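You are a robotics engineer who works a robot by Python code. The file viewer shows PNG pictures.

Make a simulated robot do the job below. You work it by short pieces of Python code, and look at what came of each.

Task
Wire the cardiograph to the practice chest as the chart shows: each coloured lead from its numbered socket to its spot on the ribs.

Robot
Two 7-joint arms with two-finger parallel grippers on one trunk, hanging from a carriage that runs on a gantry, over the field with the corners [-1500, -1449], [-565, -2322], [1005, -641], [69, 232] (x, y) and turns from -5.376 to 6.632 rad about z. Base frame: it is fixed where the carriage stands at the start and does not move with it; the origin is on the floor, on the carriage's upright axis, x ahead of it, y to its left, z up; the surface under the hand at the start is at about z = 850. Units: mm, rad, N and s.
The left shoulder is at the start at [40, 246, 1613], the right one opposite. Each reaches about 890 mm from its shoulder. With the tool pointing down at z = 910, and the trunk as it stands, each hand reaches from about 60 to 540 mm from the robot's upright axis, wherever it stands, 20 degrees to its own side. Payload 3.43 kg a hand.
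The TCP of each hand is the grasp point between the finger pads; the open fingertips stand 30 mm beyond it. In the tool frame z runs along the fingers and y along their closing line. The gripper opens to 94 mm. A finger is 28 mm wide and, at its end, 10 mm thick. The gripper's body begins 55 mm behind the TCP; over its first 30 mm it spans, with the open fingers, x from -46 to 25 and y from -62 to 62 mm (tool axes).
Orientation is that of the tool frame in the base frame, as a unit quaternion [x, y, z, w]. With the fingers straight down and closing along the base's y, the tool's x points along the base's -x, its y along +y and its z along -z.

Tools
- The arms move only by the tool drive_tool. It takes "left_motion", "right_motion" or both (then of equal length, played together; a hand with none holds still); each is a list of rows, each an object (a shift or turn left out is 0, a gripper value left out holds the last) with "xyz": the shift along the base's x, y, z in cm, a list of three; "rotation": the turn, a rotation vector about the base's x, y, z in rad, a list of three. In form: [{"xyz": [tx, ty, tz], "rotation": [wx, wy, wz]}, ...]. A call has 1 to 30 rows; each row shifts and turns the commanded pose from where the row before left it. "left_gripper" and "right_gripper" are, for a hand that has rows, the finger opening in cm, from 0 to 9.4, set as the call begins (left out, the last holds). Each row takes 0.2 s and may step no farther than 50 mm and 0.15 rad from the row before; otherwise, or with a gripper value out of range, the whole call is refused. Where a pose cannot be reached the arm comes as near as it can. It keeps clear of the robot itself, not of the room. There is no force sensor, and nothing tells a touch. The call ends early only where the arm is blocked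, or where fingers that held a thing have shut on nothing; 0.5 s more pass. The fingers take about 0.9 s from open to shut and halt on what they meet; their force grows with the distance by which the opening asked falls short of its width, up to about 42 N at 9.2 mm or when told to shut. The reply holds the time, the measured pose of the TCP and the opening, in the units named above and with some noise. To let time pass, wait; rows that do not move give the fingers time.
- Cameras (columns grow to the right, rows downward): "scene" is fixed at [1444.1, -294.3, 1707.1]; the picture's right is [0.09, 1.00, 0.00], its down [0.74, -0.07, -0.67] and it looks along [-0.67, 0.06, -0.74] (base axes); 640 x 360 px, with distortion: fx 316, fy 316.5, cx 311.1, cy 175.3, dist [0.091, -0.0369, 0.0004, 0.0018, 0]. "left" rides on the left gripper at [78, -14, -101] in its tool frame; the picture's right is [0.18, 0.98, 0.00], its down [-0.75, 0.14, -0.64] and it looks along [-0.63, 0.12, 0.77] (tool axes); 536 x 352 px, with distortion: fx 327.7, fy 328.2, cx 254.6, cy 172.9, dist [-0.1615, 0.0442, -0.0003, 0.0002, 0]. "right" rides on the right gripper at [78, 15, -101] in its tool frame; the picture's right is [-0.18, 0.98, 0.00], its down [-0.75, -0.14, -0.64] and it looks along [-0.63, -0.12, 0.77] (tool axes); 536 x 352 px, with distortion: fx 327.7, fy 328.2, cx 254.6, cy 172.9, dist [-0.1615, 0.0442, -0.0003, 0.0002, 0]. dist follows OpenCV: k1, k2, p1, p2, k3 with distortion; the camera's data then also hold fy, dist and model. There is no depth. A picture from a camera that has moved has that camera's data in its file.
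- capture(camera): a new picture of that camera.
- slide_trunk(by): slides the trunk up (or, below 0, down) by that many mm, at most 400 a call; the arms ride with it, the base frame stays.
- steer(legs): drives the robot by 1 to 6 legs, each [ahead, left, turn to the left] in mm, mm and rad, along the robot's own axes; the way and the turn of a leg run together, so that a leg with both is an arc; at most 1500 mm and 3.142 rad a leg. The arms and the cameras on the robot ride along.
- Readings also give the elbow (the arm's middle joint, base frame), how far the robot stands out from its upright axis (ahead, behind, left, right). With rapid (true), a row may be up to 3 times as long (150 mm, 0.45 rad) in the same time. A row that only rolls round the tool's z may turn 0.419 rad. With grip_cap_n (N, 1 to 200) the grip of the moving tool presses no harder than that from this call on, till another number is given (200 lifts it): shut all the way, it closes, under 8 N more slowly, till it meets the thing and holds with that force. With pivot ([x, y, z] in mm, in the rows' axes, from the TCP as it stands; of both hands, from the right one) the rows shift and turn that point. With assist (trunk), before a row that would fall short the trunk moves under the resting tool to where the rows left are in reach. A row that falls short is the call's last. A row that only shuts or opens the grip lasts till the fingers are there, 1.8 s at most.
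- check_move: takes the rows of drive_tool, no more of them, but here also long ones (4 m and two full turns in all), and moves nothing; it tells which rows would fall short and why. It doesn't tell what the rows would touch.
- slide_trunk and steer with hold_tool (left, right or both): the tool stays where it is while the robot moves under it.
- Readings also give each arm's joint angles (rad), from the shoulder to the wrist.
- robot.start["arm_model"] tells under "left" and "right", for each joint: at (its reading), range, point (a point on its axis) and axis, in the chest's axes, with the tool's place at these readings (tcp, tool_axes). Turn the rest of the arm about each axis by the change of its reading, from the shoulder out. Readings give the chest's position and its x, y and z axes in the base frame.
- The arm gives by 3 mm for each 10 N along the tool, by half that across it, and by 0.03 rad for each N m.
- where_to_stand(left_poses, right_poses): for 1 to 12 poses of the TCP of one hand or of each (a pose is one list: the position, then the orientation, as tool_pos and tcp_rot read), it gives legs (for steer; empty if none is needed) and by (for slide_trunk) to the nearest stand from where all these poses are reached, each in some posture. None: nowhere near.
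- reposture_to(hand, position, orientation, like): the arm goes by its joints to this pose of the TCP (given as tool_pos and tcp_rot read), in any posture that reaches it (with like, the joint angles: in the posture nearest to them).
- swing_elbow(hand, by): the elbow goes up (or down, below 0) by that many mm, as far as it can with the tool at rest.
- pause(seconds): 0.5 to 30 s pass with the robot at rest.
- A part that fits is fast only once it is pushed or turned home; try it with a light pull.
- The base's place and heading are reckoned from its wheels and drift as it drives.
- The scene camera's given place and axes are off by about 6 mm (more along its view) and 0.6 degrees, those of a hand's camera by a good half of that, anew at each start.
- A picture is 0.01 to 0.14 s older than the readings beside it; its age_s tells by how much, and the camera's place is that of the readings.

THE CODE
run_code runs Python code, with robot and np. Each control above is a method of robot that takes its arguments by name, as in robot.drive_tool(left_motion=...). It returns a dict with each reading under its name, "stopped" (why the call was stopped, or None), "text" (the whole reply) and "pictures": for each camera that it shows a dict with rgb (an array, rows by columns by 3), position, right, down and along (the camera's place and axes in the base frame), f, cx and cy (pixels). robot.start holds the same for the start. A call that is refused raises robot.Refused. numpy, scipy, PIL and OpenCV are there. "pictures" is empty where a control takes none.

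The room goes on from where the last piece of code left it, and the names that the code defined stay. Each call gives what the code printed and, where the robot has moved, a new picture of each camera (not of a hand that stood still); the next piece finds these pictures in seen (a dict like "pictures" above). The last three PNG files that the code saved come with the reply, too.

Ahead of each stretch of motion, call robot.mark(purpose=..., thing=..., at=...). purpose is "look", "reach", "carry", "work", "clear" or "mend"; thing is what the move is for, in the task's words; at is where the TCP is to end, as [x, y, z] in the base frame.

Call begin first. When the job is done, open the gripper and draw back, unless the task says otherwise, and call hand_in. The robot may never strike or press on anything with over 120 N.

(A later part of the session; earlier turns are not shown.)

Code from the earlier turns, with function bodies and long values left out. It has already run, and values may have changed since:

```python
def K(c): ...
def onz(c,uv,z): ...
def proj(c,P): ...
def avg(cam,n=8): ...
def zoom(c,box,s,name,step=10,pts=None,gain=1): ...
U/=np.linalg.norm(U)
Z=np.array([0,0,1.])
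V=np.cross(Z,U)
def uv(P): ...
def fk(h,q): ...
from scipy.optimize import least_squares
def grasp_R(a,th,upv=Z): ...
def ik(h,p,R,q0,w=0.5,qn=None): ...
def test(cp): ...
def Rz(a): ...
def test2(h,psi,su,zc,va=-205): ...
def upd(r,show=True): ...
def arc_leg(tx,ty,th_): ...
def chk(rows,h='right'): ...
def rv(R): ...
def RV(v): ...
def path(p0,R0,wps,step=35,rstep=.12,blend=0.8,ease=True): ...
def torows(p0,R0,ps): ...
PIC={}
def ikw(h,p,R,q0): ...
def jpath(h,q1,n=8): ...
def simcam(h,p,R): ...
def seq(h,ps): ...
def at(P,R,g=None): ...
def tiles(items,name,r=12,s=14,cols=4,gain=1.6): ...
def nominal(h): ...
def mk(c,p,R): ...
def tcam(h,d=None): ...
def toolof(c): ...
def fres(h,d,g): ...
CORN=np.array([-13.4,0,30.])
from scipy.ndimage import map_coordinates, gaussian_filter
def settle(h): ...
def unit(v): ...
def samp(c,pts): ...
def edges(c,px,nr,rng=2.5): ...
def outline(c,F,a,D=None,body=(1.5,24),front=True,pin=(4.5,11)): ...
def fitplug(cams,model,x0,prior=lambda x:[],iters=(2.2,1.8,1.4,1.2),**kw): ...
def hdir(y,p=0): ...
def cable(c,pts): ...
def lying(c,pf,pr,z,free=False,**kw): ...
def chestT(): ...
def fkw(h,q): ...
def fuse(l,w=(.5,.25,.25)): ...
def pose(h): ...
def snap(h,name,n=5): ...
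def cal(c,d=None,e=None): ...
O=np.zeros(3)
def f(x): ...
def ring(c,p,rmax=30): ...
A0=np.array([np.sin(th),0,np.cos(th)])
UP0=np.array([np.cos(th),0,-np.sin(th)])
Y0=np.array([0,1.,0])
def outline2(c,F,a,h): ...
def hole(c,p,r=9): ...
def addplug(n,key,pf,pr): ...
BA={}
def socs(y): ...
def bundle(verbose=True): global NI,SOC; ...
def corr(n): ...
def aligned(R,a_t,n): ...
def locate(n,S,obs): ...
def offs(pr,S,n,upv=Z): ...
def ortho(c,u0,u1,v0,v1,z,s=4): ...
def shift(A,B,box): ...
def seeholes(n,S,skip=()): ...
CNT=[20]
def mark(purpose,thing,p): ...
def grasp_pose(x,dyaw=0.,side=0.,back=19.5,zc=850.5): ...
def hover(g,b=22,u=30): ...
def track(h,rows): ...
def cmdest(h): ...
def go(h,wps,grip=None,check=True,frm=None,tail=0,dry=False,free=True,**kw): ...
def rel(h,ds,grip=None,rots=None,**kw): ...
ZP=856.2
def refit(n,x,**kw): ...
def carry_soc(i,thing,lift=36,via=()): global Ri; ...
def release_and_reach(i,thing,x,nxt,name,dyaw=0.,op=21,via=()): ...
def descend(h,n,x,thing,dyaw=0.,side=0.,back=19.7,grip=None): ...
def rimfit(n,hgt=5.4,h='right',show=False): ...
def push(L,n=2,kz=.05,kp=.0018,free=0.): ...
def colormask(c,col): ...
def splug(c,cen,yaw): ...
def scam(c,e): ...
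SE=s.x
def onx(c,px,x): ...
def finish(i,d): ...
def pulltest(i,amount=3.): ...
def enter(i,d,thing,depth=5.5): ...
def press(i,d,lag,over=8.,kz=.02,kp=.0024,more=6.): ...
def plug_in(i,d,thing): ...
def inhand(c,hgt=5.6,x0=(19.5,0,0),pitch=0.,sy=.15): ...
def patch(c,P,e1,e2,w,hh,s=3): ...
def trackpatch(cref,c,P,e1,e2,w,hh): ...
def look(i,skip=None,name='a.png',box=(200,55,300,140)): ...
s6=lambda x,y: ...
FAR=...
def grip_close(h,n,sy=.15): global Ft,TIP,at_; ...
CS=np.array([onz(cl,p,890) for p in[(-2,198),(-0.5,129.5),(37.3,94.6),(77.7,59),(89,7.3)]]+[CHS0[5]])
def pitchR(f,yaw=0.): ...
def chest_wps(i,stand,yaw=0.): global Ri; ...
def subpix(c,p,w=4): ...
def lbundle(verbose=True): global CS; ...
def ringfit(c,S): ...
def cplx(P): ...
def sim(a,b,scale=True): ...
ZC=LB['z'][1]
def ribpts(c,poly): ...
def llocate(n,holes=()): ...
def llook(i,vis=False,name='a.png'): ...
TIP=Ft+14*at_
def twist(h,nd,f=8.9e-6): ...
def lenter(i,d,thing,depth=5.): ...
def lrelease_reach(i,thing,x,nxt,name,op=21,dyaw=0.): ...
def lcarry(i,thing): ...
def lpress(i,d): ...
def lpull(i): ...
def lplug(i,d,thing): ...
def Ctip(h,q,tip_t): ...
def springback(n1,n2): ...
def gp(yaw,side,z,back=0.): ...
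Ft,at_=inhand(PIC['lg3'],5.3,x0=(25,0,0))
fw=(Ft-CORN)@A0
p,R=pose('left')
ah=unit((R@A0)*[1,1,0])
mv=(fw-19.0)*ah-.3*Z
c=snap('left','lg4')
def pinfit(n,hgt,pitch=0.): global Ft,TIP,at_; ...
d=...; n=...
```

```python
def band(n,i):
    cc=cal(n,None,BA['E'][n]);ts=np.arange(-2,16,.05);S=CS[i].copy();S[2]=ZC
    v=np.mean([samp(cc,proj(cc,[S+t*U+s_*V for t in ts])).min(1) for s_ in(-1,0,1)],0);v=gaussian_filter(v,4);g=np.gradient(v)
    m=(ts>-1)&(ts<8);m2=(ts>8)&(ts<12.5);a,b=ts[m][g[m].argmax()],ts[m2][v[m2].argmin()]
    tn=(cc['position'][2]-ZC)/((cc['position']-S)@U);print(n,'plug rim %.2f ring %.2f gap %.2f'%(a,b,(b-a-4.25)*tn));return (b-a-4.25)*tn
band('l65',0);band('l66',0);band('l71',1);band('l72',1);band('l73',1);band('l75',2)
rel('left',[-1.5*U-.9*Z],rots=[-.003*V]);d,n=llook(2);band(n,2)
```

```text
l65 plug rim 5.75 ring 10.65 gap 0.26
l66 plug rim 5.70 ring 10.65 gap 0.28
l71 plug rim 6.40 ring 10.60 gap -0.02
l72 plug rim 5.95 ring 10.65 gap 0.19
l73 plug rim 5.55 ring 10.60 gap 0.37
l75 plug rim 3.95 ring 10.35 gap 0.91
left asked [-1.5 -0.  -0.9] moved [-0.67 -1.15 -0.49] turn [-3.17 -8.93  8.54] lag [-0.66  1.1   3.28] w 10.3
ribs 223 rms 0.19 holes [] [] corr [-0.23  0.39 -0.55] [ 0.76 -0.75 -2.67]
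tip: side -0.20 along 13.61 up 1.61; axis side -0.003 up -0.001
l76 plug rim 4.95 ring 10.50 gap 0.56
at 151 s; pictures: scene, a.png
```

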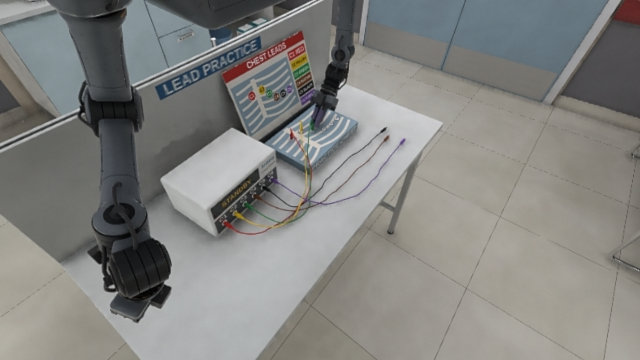

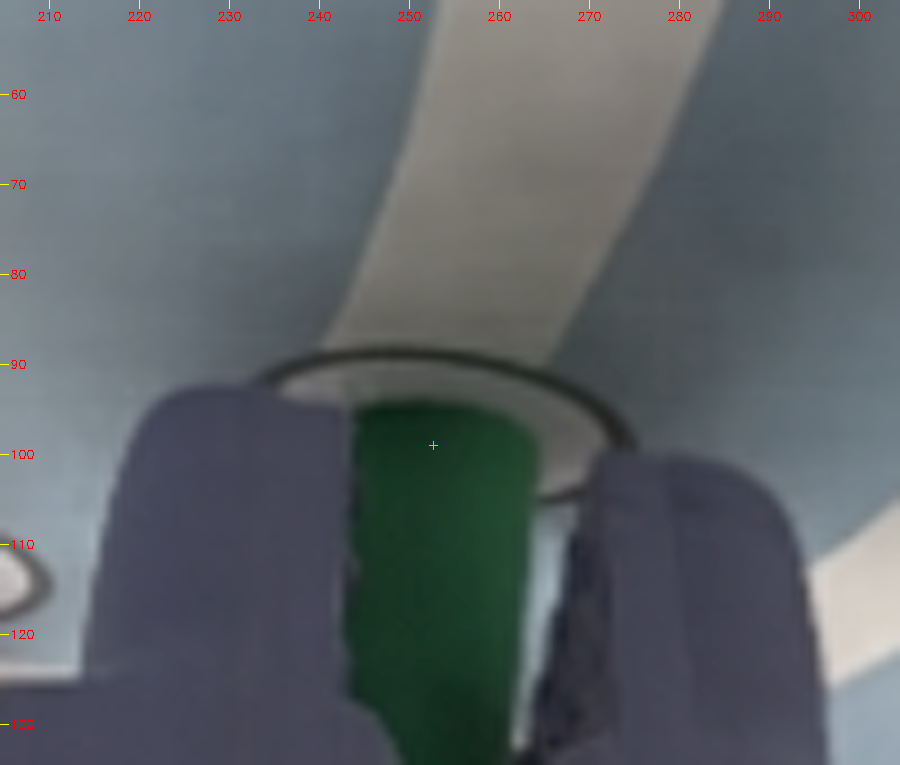

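```python
def lpull(i,amt=.9):
    p,R=corr('l%d'%CNT[0]);pc,Rc=cmdest('left');dv=(p-pc)*[.9,.9,1]+(amt+.3)*Z;w=rv(pose('left')[1]@Rc.T)*.8
    rel('left',[dv*.6,dv*.4],rots=[w*.6,w*.4]);d,n=llook(i);band(n,i);return d,n,dv,w
d,n,dv,wv=lpull(2)
```

```text
left asked [-0.8   1.34  3.93] moved [0.03 0.4  0.08] turn [-3.38 -2.68 -1.29] lag [ 0.17  0.16 -0.57] w 10.3
ribs 225 rms 0.18 holes [] [] corr [-0.35  0.17 -0.67] [-0.23 -0.28 -2.09]
tip: side -0.18 along 13.70 up 1.63; axis side 0.002 up 0.002
l77 plug rim 5.10 ring 10.50 gap 0.49
at 152 s; pictures: scene, a.png
```

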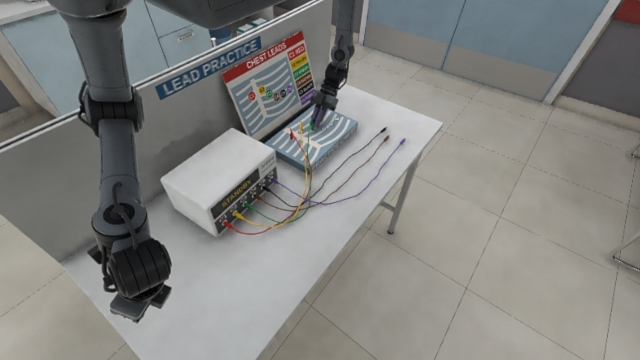

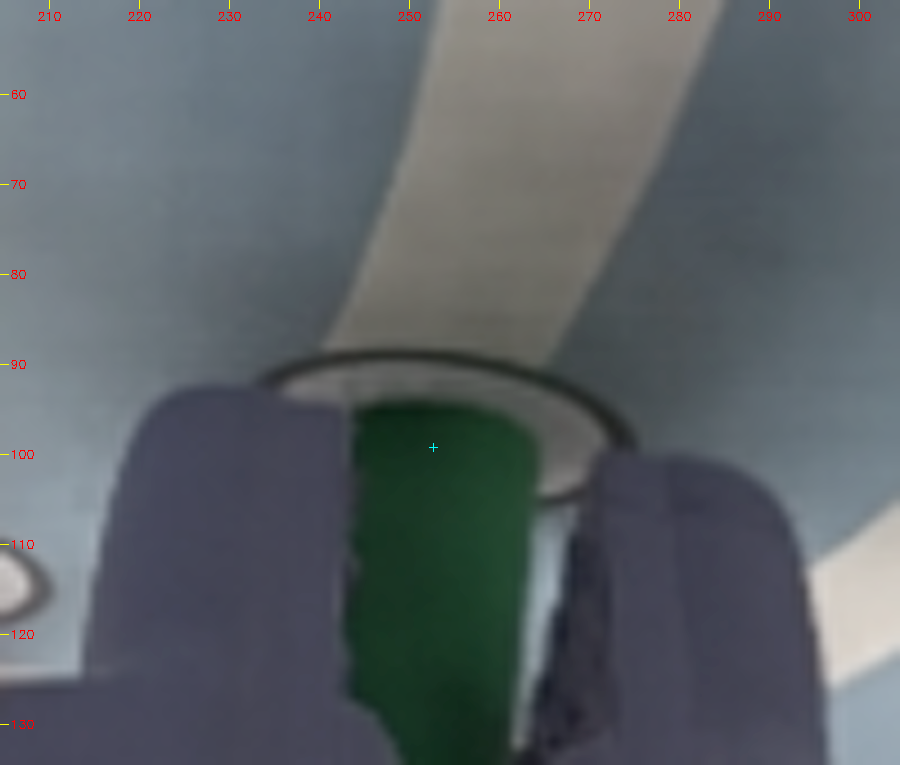

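```python
dp,w=twist('left',-Z)
rel('left',[-dv-1.0*U,-1.0*Z+.6*dp-.8*U,O],rots=[-wv,.6*w,O]);d,n=llook(2,name='b.png');band(n,2);rimfit(n,(Ft-CORN)@UP0,'left')
```

```text
left asked [ 0.16 -1.74 -5.77] moved [-0.77  0.4  -1.27] turn [ 1.68 -0.83 -0.76] lag [-0.76  2.3   3.93] w 10.3
ribs 225 rms 0.19 holes [] [] corr [ 0.19 -0.3   0.03] [-0.38 -1.13 -1.89]
tip: side -0.20 along 14.31 up 1.49; axis side 0.000 up 0.003
l78 plug rim 6.10 ring 10.40 gap 0.02
l78 fwd 22.46 y -0.37 pitch -0.019 rms 0.18
at 153 s; pictures: scene, b.png
```

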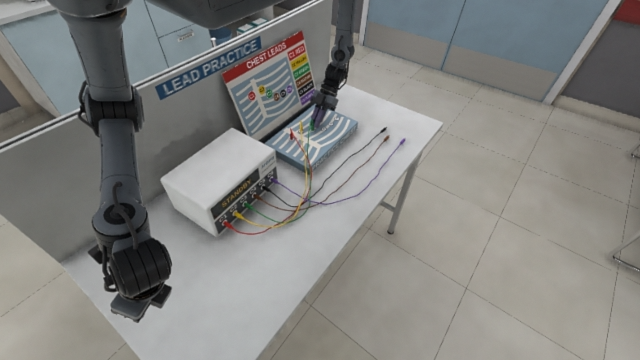

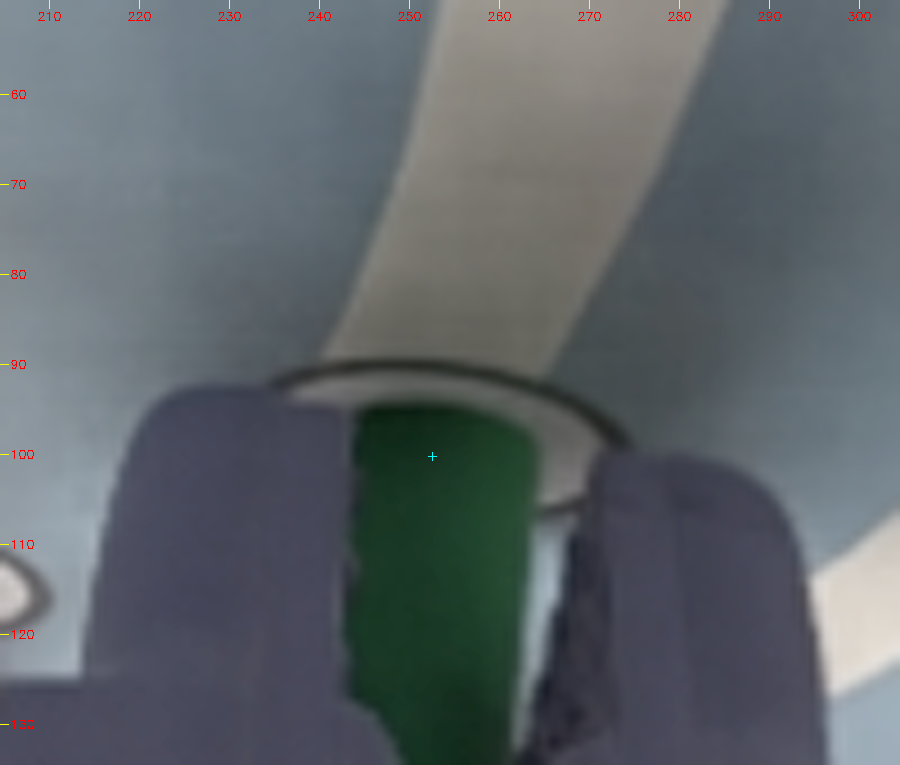

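```python
d,n1,dv,wv=lpull(2,.5)
S4=scam(avg('scene',8),SE);s5=lambda x,y:(190+x/5-.5,80+y/5-.5)
for k,p,yw in[('k',(966,250),0),('b',(983,292),.2),('p',(1063,306),.1)]:
    P=uv(onz(S4,s5(*p),ZP));FAR[k]=np.array([P[0]+16,P[1]-2+16*yw*.6,yw-.05]);print(k,FAR[k],splug(S4,s5(*p),yw))
assert -d[2]>14
lrelease_reach(2,'green lead in spot C3',FAR['b'],'brown lead, chest end','lb1',op=20)
springback(n1,'l%d'%CNT[0]);band('l%d'%CNT[0],2)
```

```text
left asked [-0.51  1.8   4.76] moved [ 0.24 -0.38  0.68] turn [-1.05 -4.44  1.51] lag [-0.01  0.12 -0.15] w 10.3
ribs 225 rms 0.19 holes [] [] corr [-0.19  0.12 -0.55] [-0.18 -0.81 -3.31]
tip: side -0.20 along 14.31 up 1.56; axis side 0.001 up 0.007
l79 plug rim 6.05 ring 10.45 gap 0.07
k [-223.53 -368.33   -0.05] [-237.59 -365.49    0.16]
b [-261.7  -403.83    0.15] [-267.88 -405.69   -0.09]
p [-237.11 -463.27    0.05] [-250.74 -461.85    0.18]
15 every row is in reach
left asked [0. 0. 0.] moved [0.95 0.16 0.49] turn [-1.7  -0.99 -1.91] lag [0.95 0.29 0.33] w 20.5
ribs 213 rms 0.18 holes [] [] corr [-0.56  0.65 -0.55] [ 1.27 -0.27 -1.51]
tip: side -0.88 along 13.84 up 2.16; axis side 0.001 up 0.008
left 15 rows; uvz [-317.79 -411.72  911.4 ] err [-0.85  0.46  0.95] rot err [-4.23 -2.22  2.25] w 20.5 q [0.017, 0.702, -1.016, 1.187, -0.209, -1.4, -0.237] elbow [-350. -275. 1337.] t 157.6
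spring-back [0.6  0.68 0.47] [-0.26 -0.45 -0.12] force [0.19 0.03 0.57]
l80 plug rim 6.05 ring 10.55 gap 0.11
at 158 s; pictures: scene, left, b.png, a.png, c.png
```

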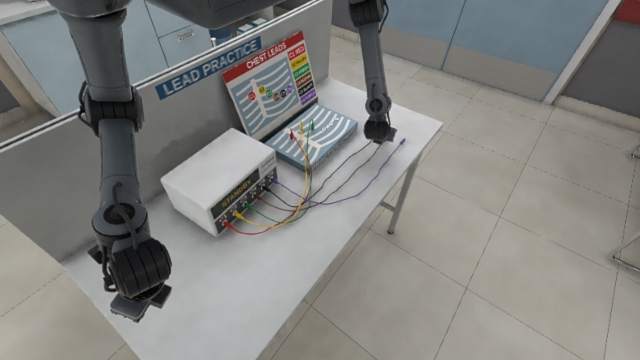

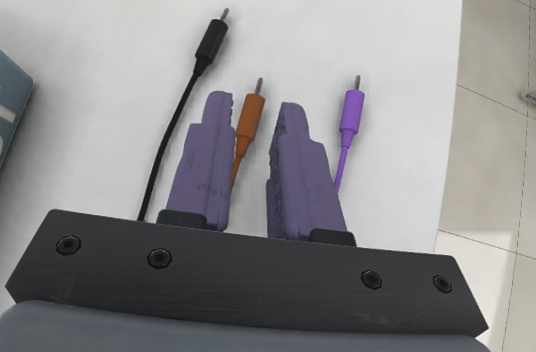

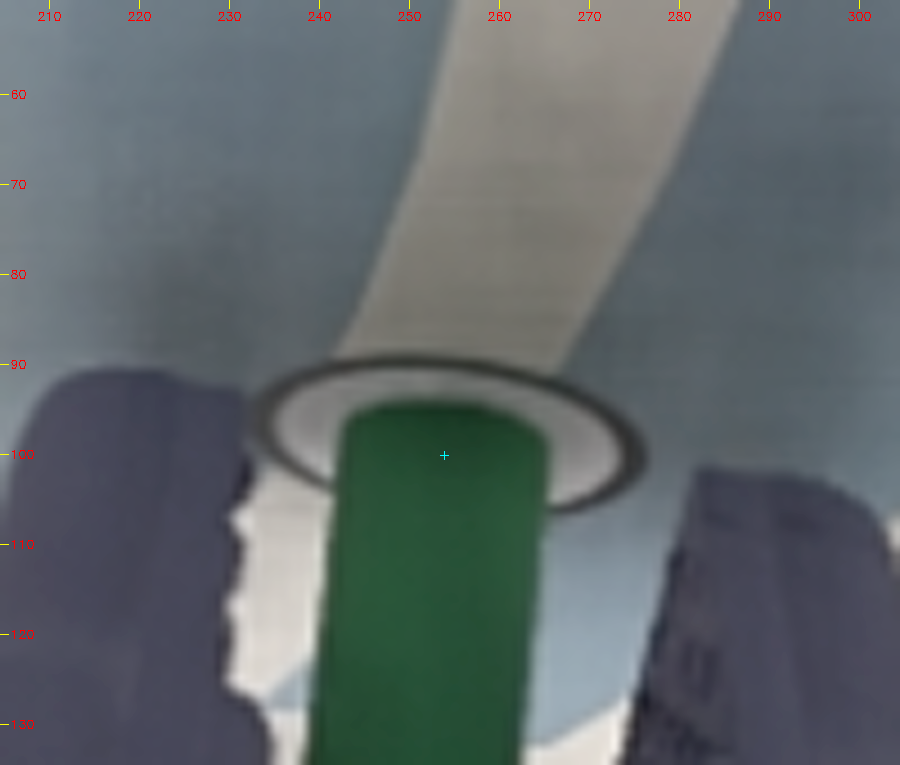

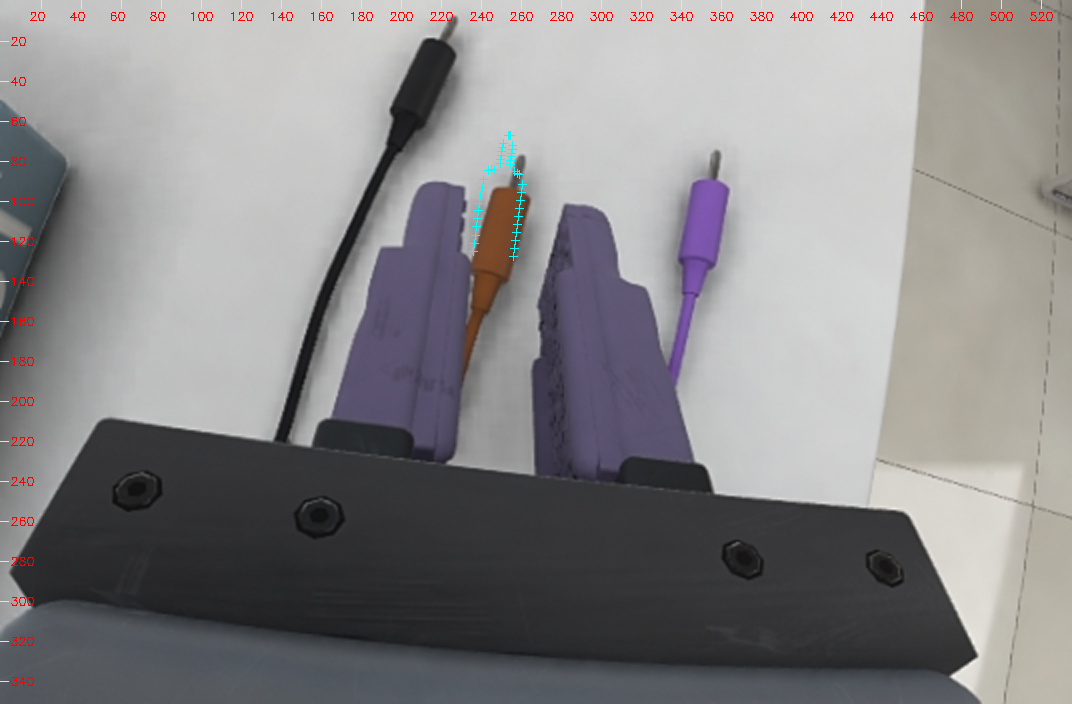

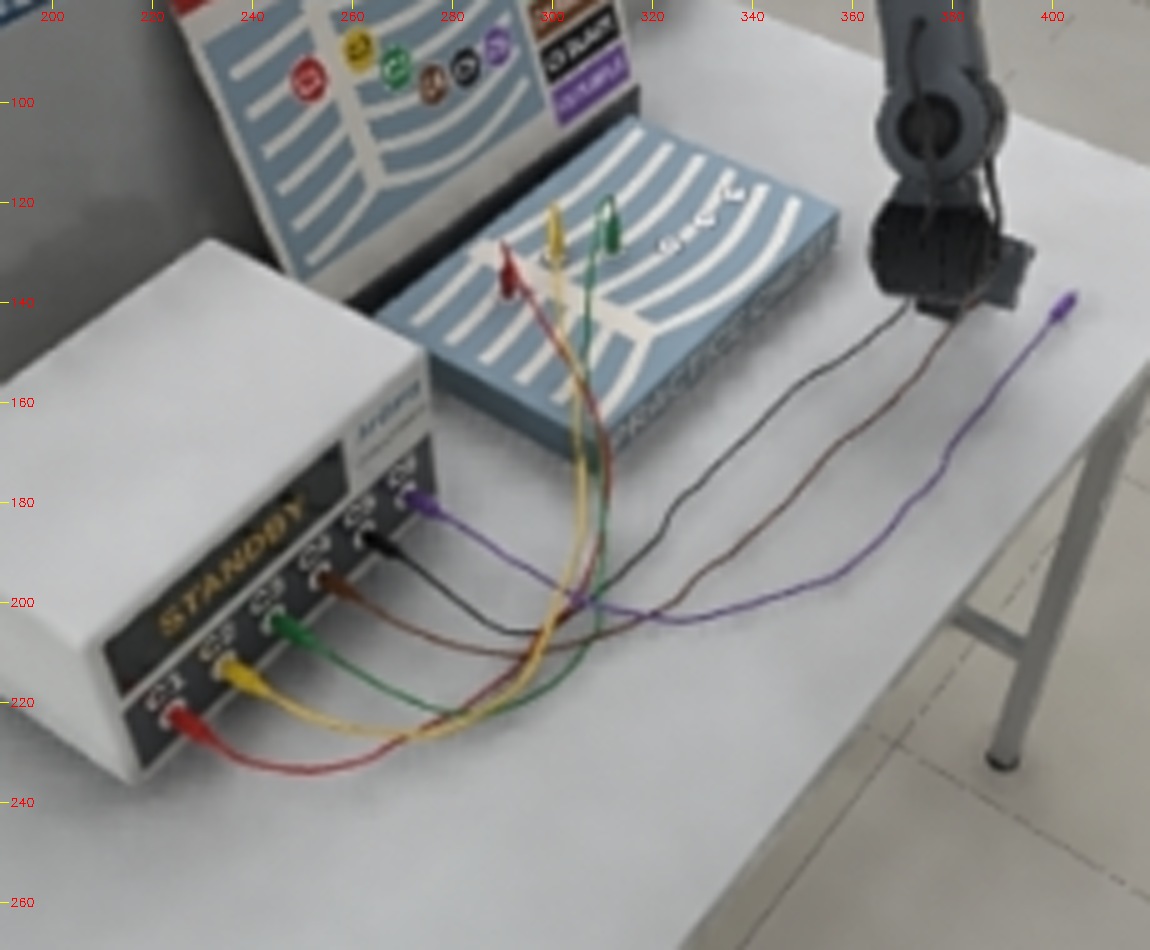

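```python
c=cal('lb1')
for k,p in dict(b=((255,97),(244.5,137)),k=((218.5,24),(204,58)),p=((354.7,93),(348,130.5))).items():
    FAR[k],e=lying(c,*p,ZP,body=(1.5,19));print(k,FAR[k],e)
C=descend('left','lb1',FAR['b'],'brown lead, chest end',back=19.4)
assert C[2]<851.8
grip_close('left','lb2')
assert 18<(Ft-CORN)@A0<22
d,n=lcarry(3,'brown lead to spot C4 on the chest')
```

```text
b [-266.77 -407.59    0.01] 0.10039802050221622
k [-227.   -373.14   -0.08] 0.23590224624968673
p [-242.98 -466.92    0.02] 0.1493774582421858
plug [-266.77 -407.59    0.01] rms 0.1
left 5 rows; uvz [-300.26 -408.77  880.41] err [ 0.27 -0.69  0.06] rot err [ 3.88  0.04 -2.76] w 20.5 q [0.112, 0.681, -1.262, 1.03, -0.119, -1.246, -0.257] elbow [-358. -294. 1332.] t 158.9
corner [-285.9  -408.49  850.86]
left asked [0. 0. 0.] moved [0.09 0.56 0.07] turn [-0.11  1.1   0.33] lag [-0.01  0.07  0.56] w 10.2
corner z 850.92
in hand [18.31 -0.18  0.  ] rms 0.22 tip px [255.77  80.77]
left 16 rows; uvz [-398.75 -194.57  941.58] err [-0.05  0.32 -0.3 ] rot err [ 1.67 -2.35  1.42] w 10.4 q [-0.461, 1.103, -1.025, 1.304, -0.192, 0.532, -0.237] elbow [-252. -192. 1448.] t 163.8
ribs 202 rms 0.18 holes [3] [0.03 0.17] corr [-0.28  0.09 -0.41] [-0.69 -1.29 -2.5 ]
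tip: side -0.82 along -4.21 up 0.14; axis side -0.001 up 0.004
l81 fwd 18.39 y -0.14 pitch 0.027 rms 0.09
at 164 s; pictures: scene, left, b.png, a.png, c.png
```

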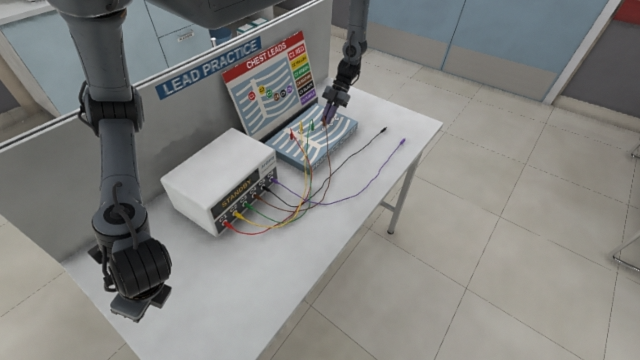

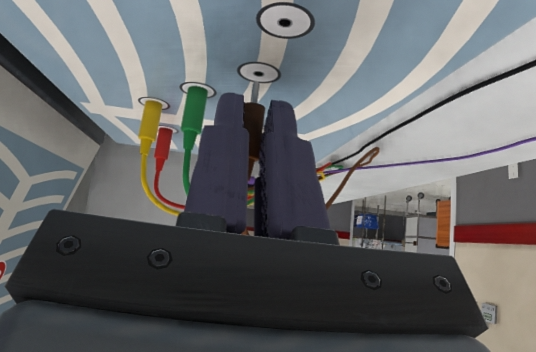

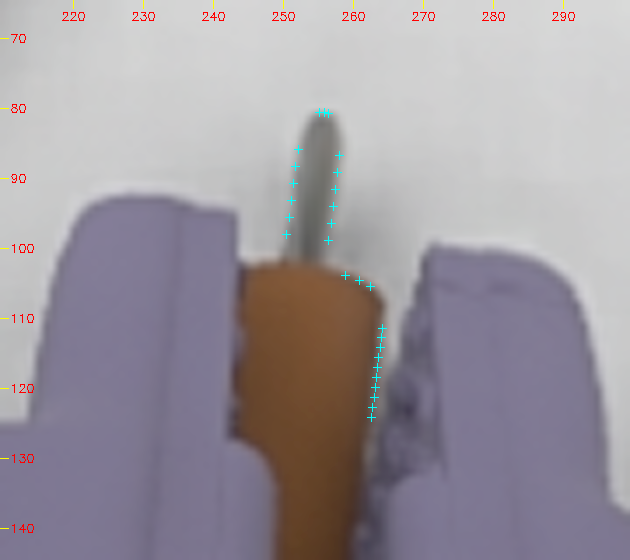

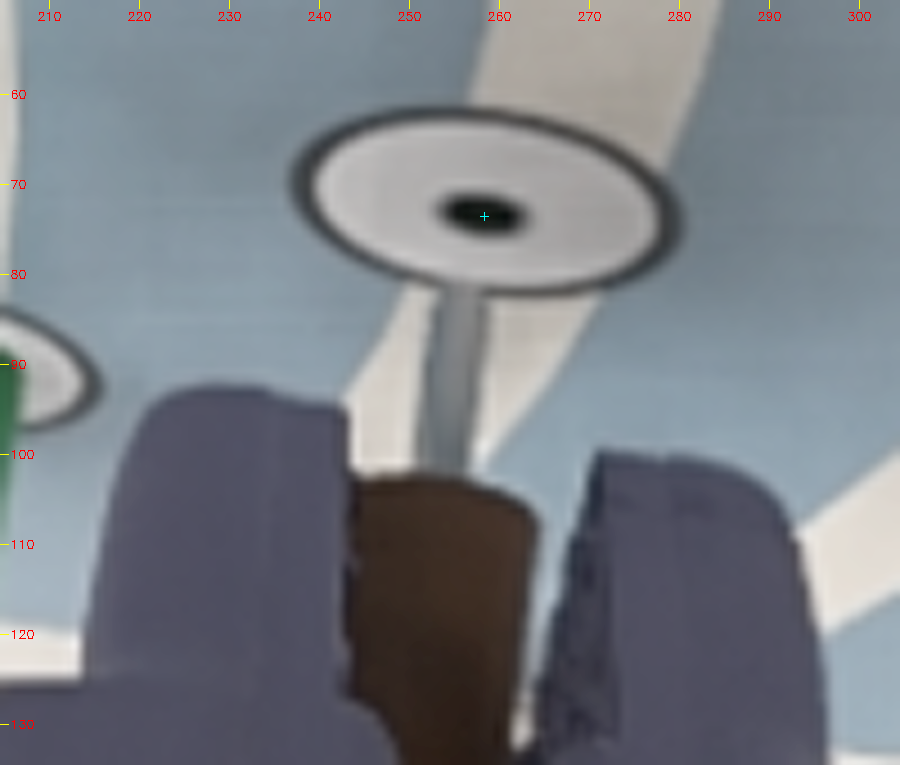

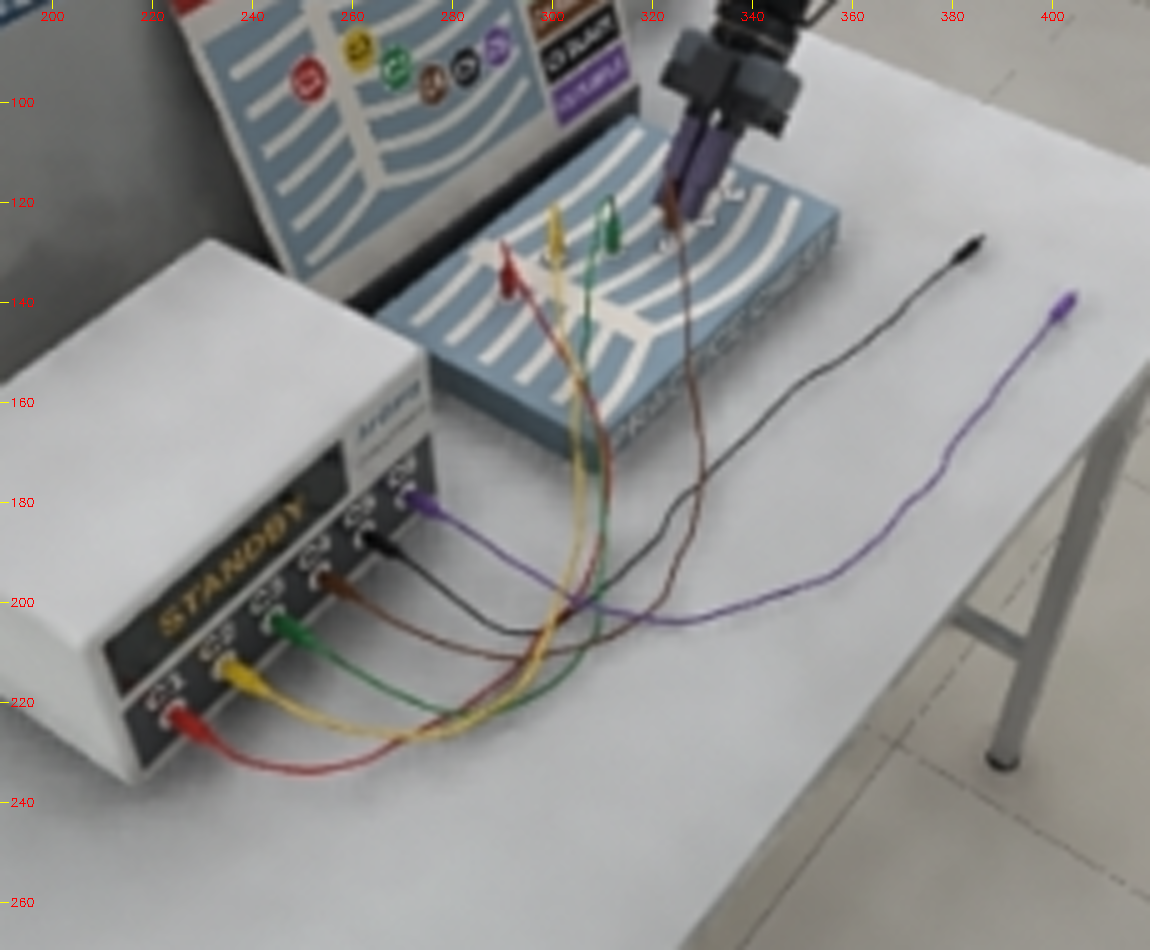

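```python
LUP=.5
def lpress(i,d):
    dp,w=twist('left',-Z);dp=dp*[.8,.8,1];al=-d[2]
    rel('left',[-(10-al)*Z,dp*1.1,-2.3*Z,-2.2*Z,.6*dp],rots=[O,w*1.1,O,O,.6*w])
    d,n=llook(i,name='b.png');rimfit(n,(Ft-CORN)@UP0,'left');return d,n,band(n,i)
def lplug(i,d,thing):
    d,n=lenter(i,d,thing,4.)
    if -d[2]<2.9: return d,n
    d,n,g=lpress(i,d)
    if -d[2]>14.1 and g<.3: d,n,_,_=lpull(i,.6)
    return d,n
for j in range(3): band('l81',j)
d,n1=lplug(3,d-.15*V,'brown lead into spot C4')
```

```text
l81 plug rim 3.90 ring 11.35 gap 0.91
l81 plug rim 5.40 ring 10.65 gap 0.36
l81 plug rim 5.95 ring 10.20 gap 0.00
left asked [ 0.36 -0.67 -8.21] moved [-0.25 -0.98 -7.18] turn [-3.33 -0.8   0.31] lag [-0.65 -0.02  0.76] w 10.4
ribs 202 rms 0.18 holes [] [] corr [ 0.46  0.63 -0.4 ] [ 0.85  0.18 -1.  ]
tip: side -0.25 along 2.95 up 0.60; axis side 0.001 up 0.003
left asked [  2.12  -0.51 -13.78] moved [  0.3   -0.64 -11.63] turn [ 1.86  8.6  -0.15] lag [-2.48 -0.15  2.91] w 10.4
ribs 192 rms 0.21 holes [] [] corr [ 0.97  1.18 -0.48] [ 0.5  -0.42 -0.75]
tip: side -0.24 along 14.46 up 1.04; axis side -0.001 up -0.005
l83 fwd 18.28 y -0.20 pitch 0.046 rms 0.10
l83 plug rim 6.90 ring 11.65 gap 0.19
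left asked [-1.35  0.92  3.33] moved [0.68 0.64 0.53] turn [-0.91 -3.97 -1.23] lag [-0.44 -0.44  0.11] w 10.4
ribs 192 rms 0.21 holes [] [] corr [-0.06  0.58 -0.94] [-0.01  1.28 -0.44]
tip: side -0.23 along 14.45 up 0.79; axis side 0.001 up -0.003
l84 plug rim 6.80 ring 11.40 gap 0.14
at 167 s; pictures: scene, left, b.png, a.png
```

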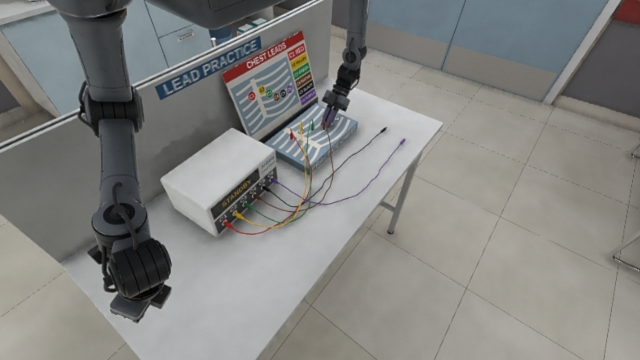

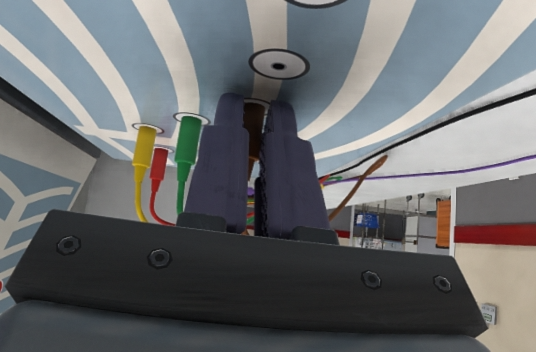

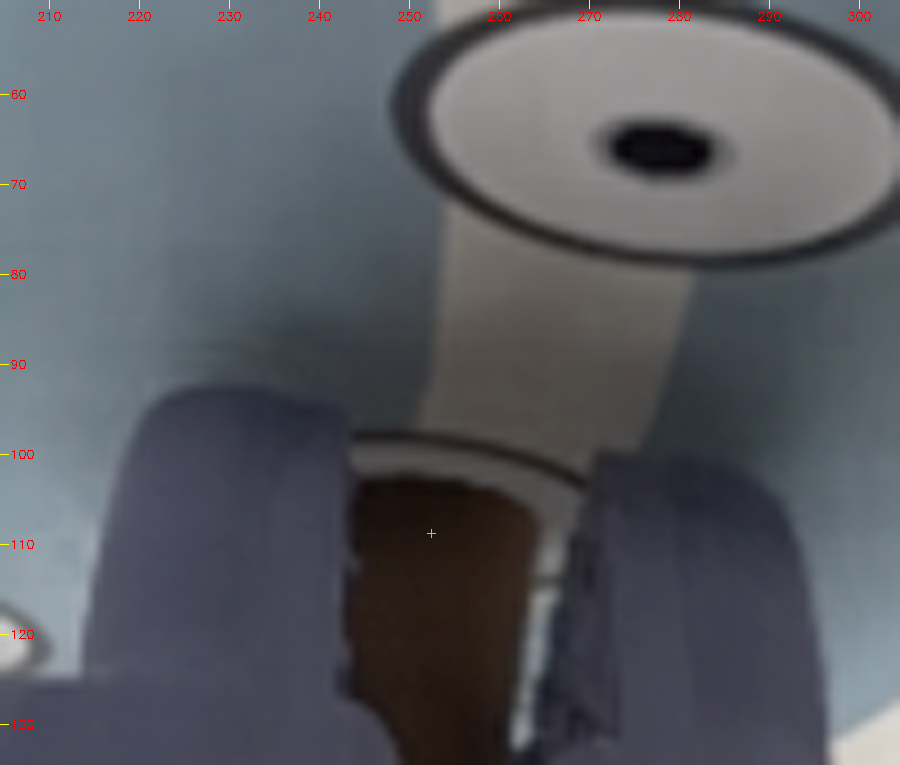

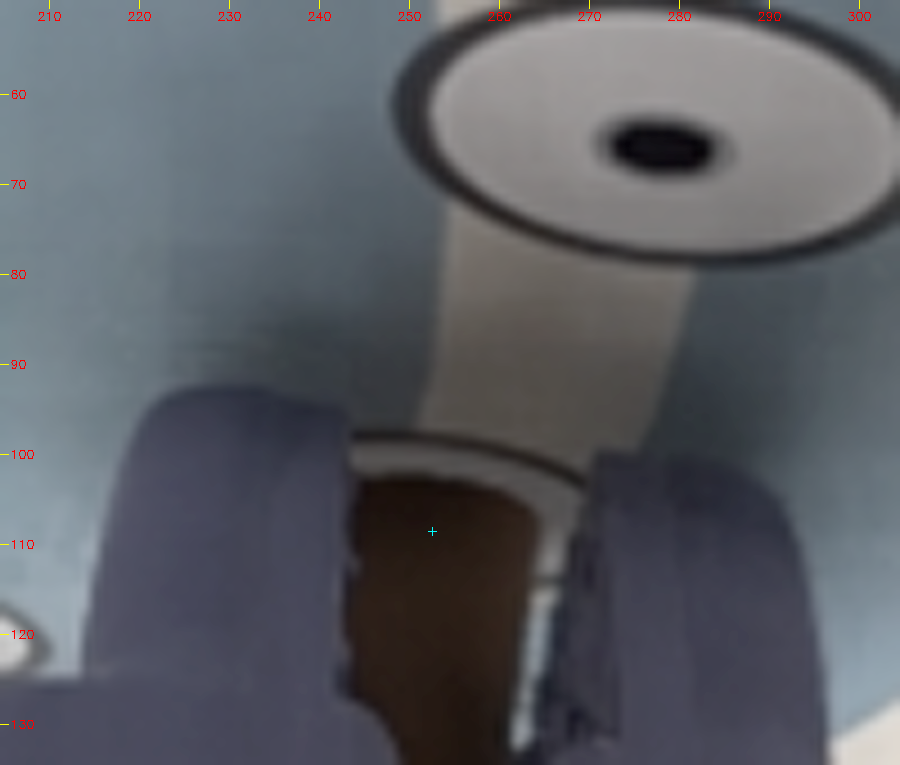

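```python
def heights(n,js):
    cc=cal(n,None,BA['E'][n]);pts=[]
    for j in js:
        S=CS[j].copy();S[2]=ZC;e=unit((cc['position']-S)*[1,1,0]);sd=np.cross(Z,e);ts=np.arange(21,31,.05);o=[]
        for s_ in(-5.,5.):
            v=samp(cc,proj(cc,[S+t*Z+s_*sd for t in ts]));g=np.linalg.norm(v[24:]-v[:-24],axis=1);w=np.clip(g-.7*g.max(),0,None);o.append((w*ts[12:-12]).sum()/w.sum())
        print(n,j+1,np.round(o,2));pts+=[S+6*e,S+6*sd,S-6*sd,S+26*Z+6*sd,S+26*Z-6*sd,S+26*Z+6*e,S+10.25*e,S+10.25*sd,S-10.25*sd]
    return proj(cc,pts)
pts=heights('l81',range(3));zoom(PIC['l81'],(130,75,220,180),11,'a.png',10,pts=pts,gain=1.4)
pts=heights('l84',range(3));zoom(PIC['l84'],(125,105,215,200),11,'b.png',10,pts=pts,gain=1.4)
for j in range(3): band('l84',j)
```

```text
l81 1 [25.88 25.73]
l81 2 [26.24 27.23]
l81 3 [26.4 26.2]
l84 1 [25.74 25.62]
l84 2 [25.31 26.2 ]
l84 3 [25.66 25.8 ]
l84 plug rim 6.60 ring 11.80 gap 0.20
l84 plug rim 7.00 ring 12.25 gap 0.27
l84 plug rim 6.55 ring 11.30 gap 0.16
at 167 s; pictures: a.png, b.png
```

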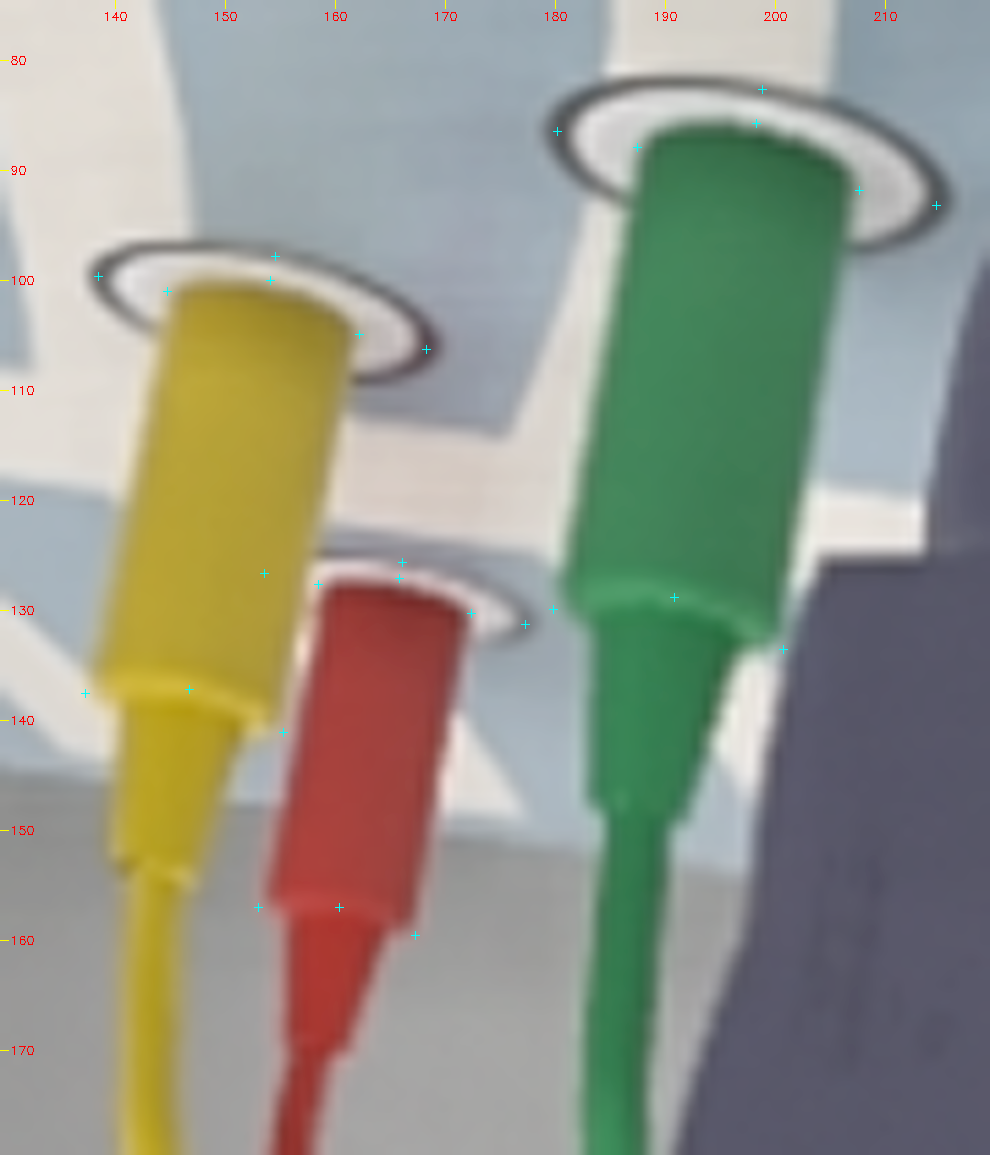

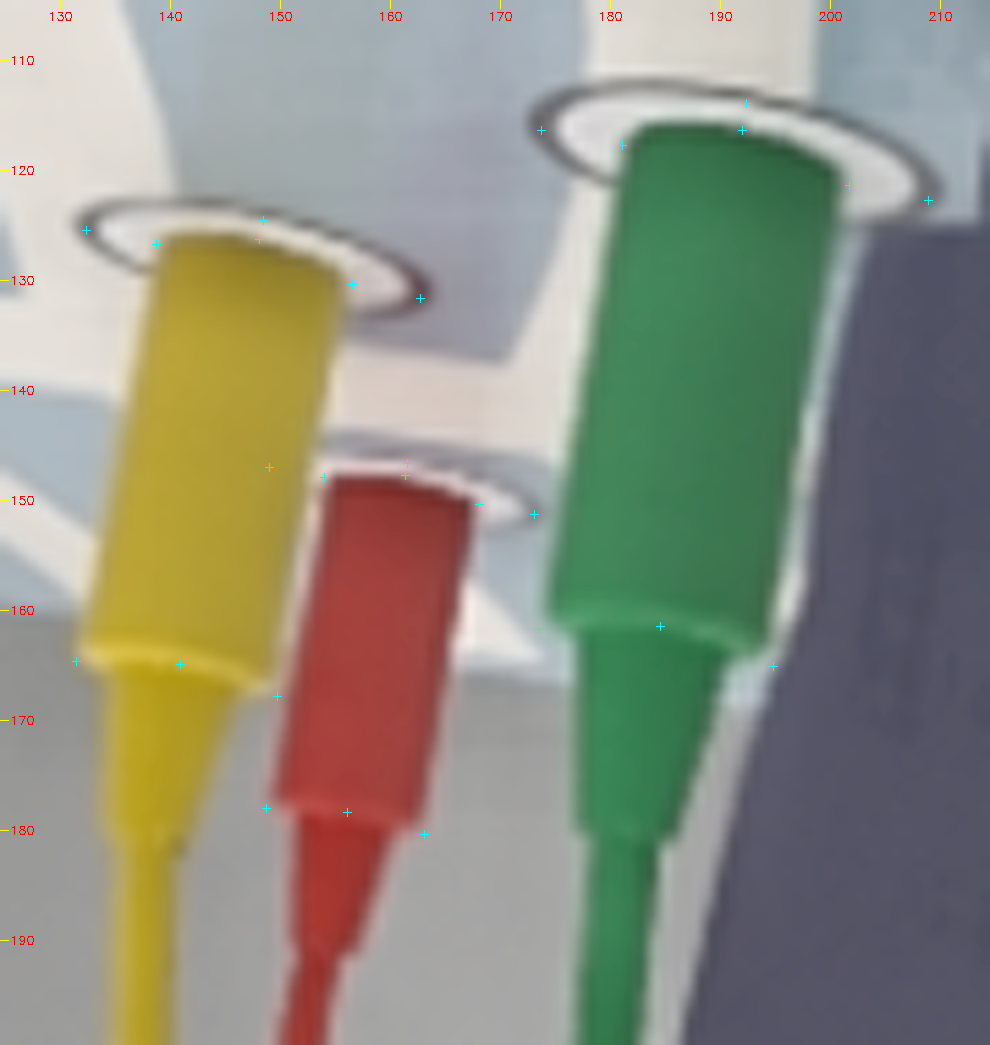

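```python
print(pose('left'), uv(pose('left')[0]))
from PIL import Image
Image.fromarray(robot.capture(camera='scene')['pictures']['scene']['rgb']).resize((1280,720),Image.LANCZOS).save('a.png')
```

```text
(array([ 424.45, -128.48,  923.31]), array([[-0.56,  0.68,  0.47],
       [ 0.52,  0.73, -0.44],
       [-0.64, -0.  , -0.76]])) [-398.02 -195.55  923.31]
at 167 s; pictures: a.png
```

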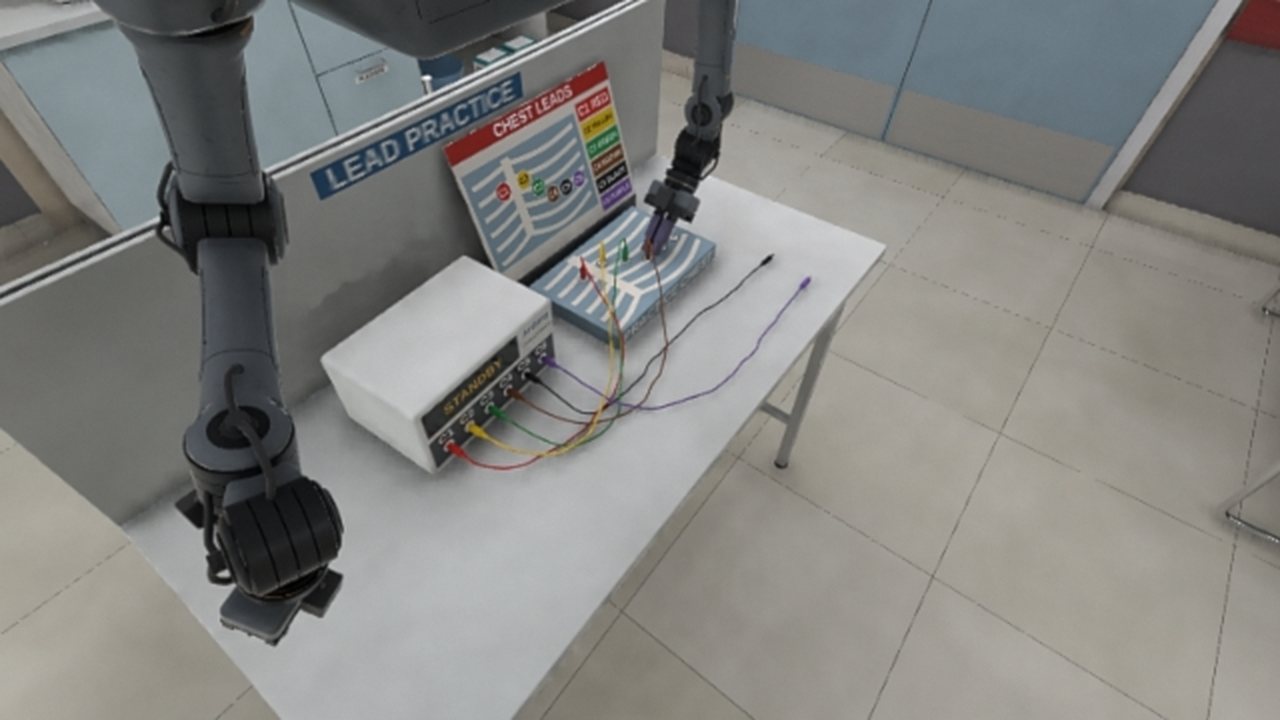

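```python
lrelease_reach(3,'brown lead in spot C4',FAR['k'],'black lead, chest end','lk1',op=20)
```

```text
15 every row is in reach
left asked [0. 0. 0.] moved [-0.15  0.85  0.85] turn [ 0.01 -0.57  1.03] lag [-0.59  0.41  0.96] w 20.3
ribs 180 rms 0.21 holes [] [] corr [ 0.77  0.59 -0.64] [ 0.03 -0.26 -1.01]
tip: side -1.08 along 13.35 up 1.58; axis side 0.001 up -0.001
left 15 rows; uvz [-283.   -369.15  912.05] err [-0.3  -0.41  1.6 ] rot err [-0.4  -1.28 -0.36] w 20.3 q [-0.019, 0.831, -1.293, 1.26, 0.227, -1.279, -0.517] elbow [-316. -257. 1362.] t 170.9
at 171 s; pictures: scene, left, b.png, a.png, c.png
```

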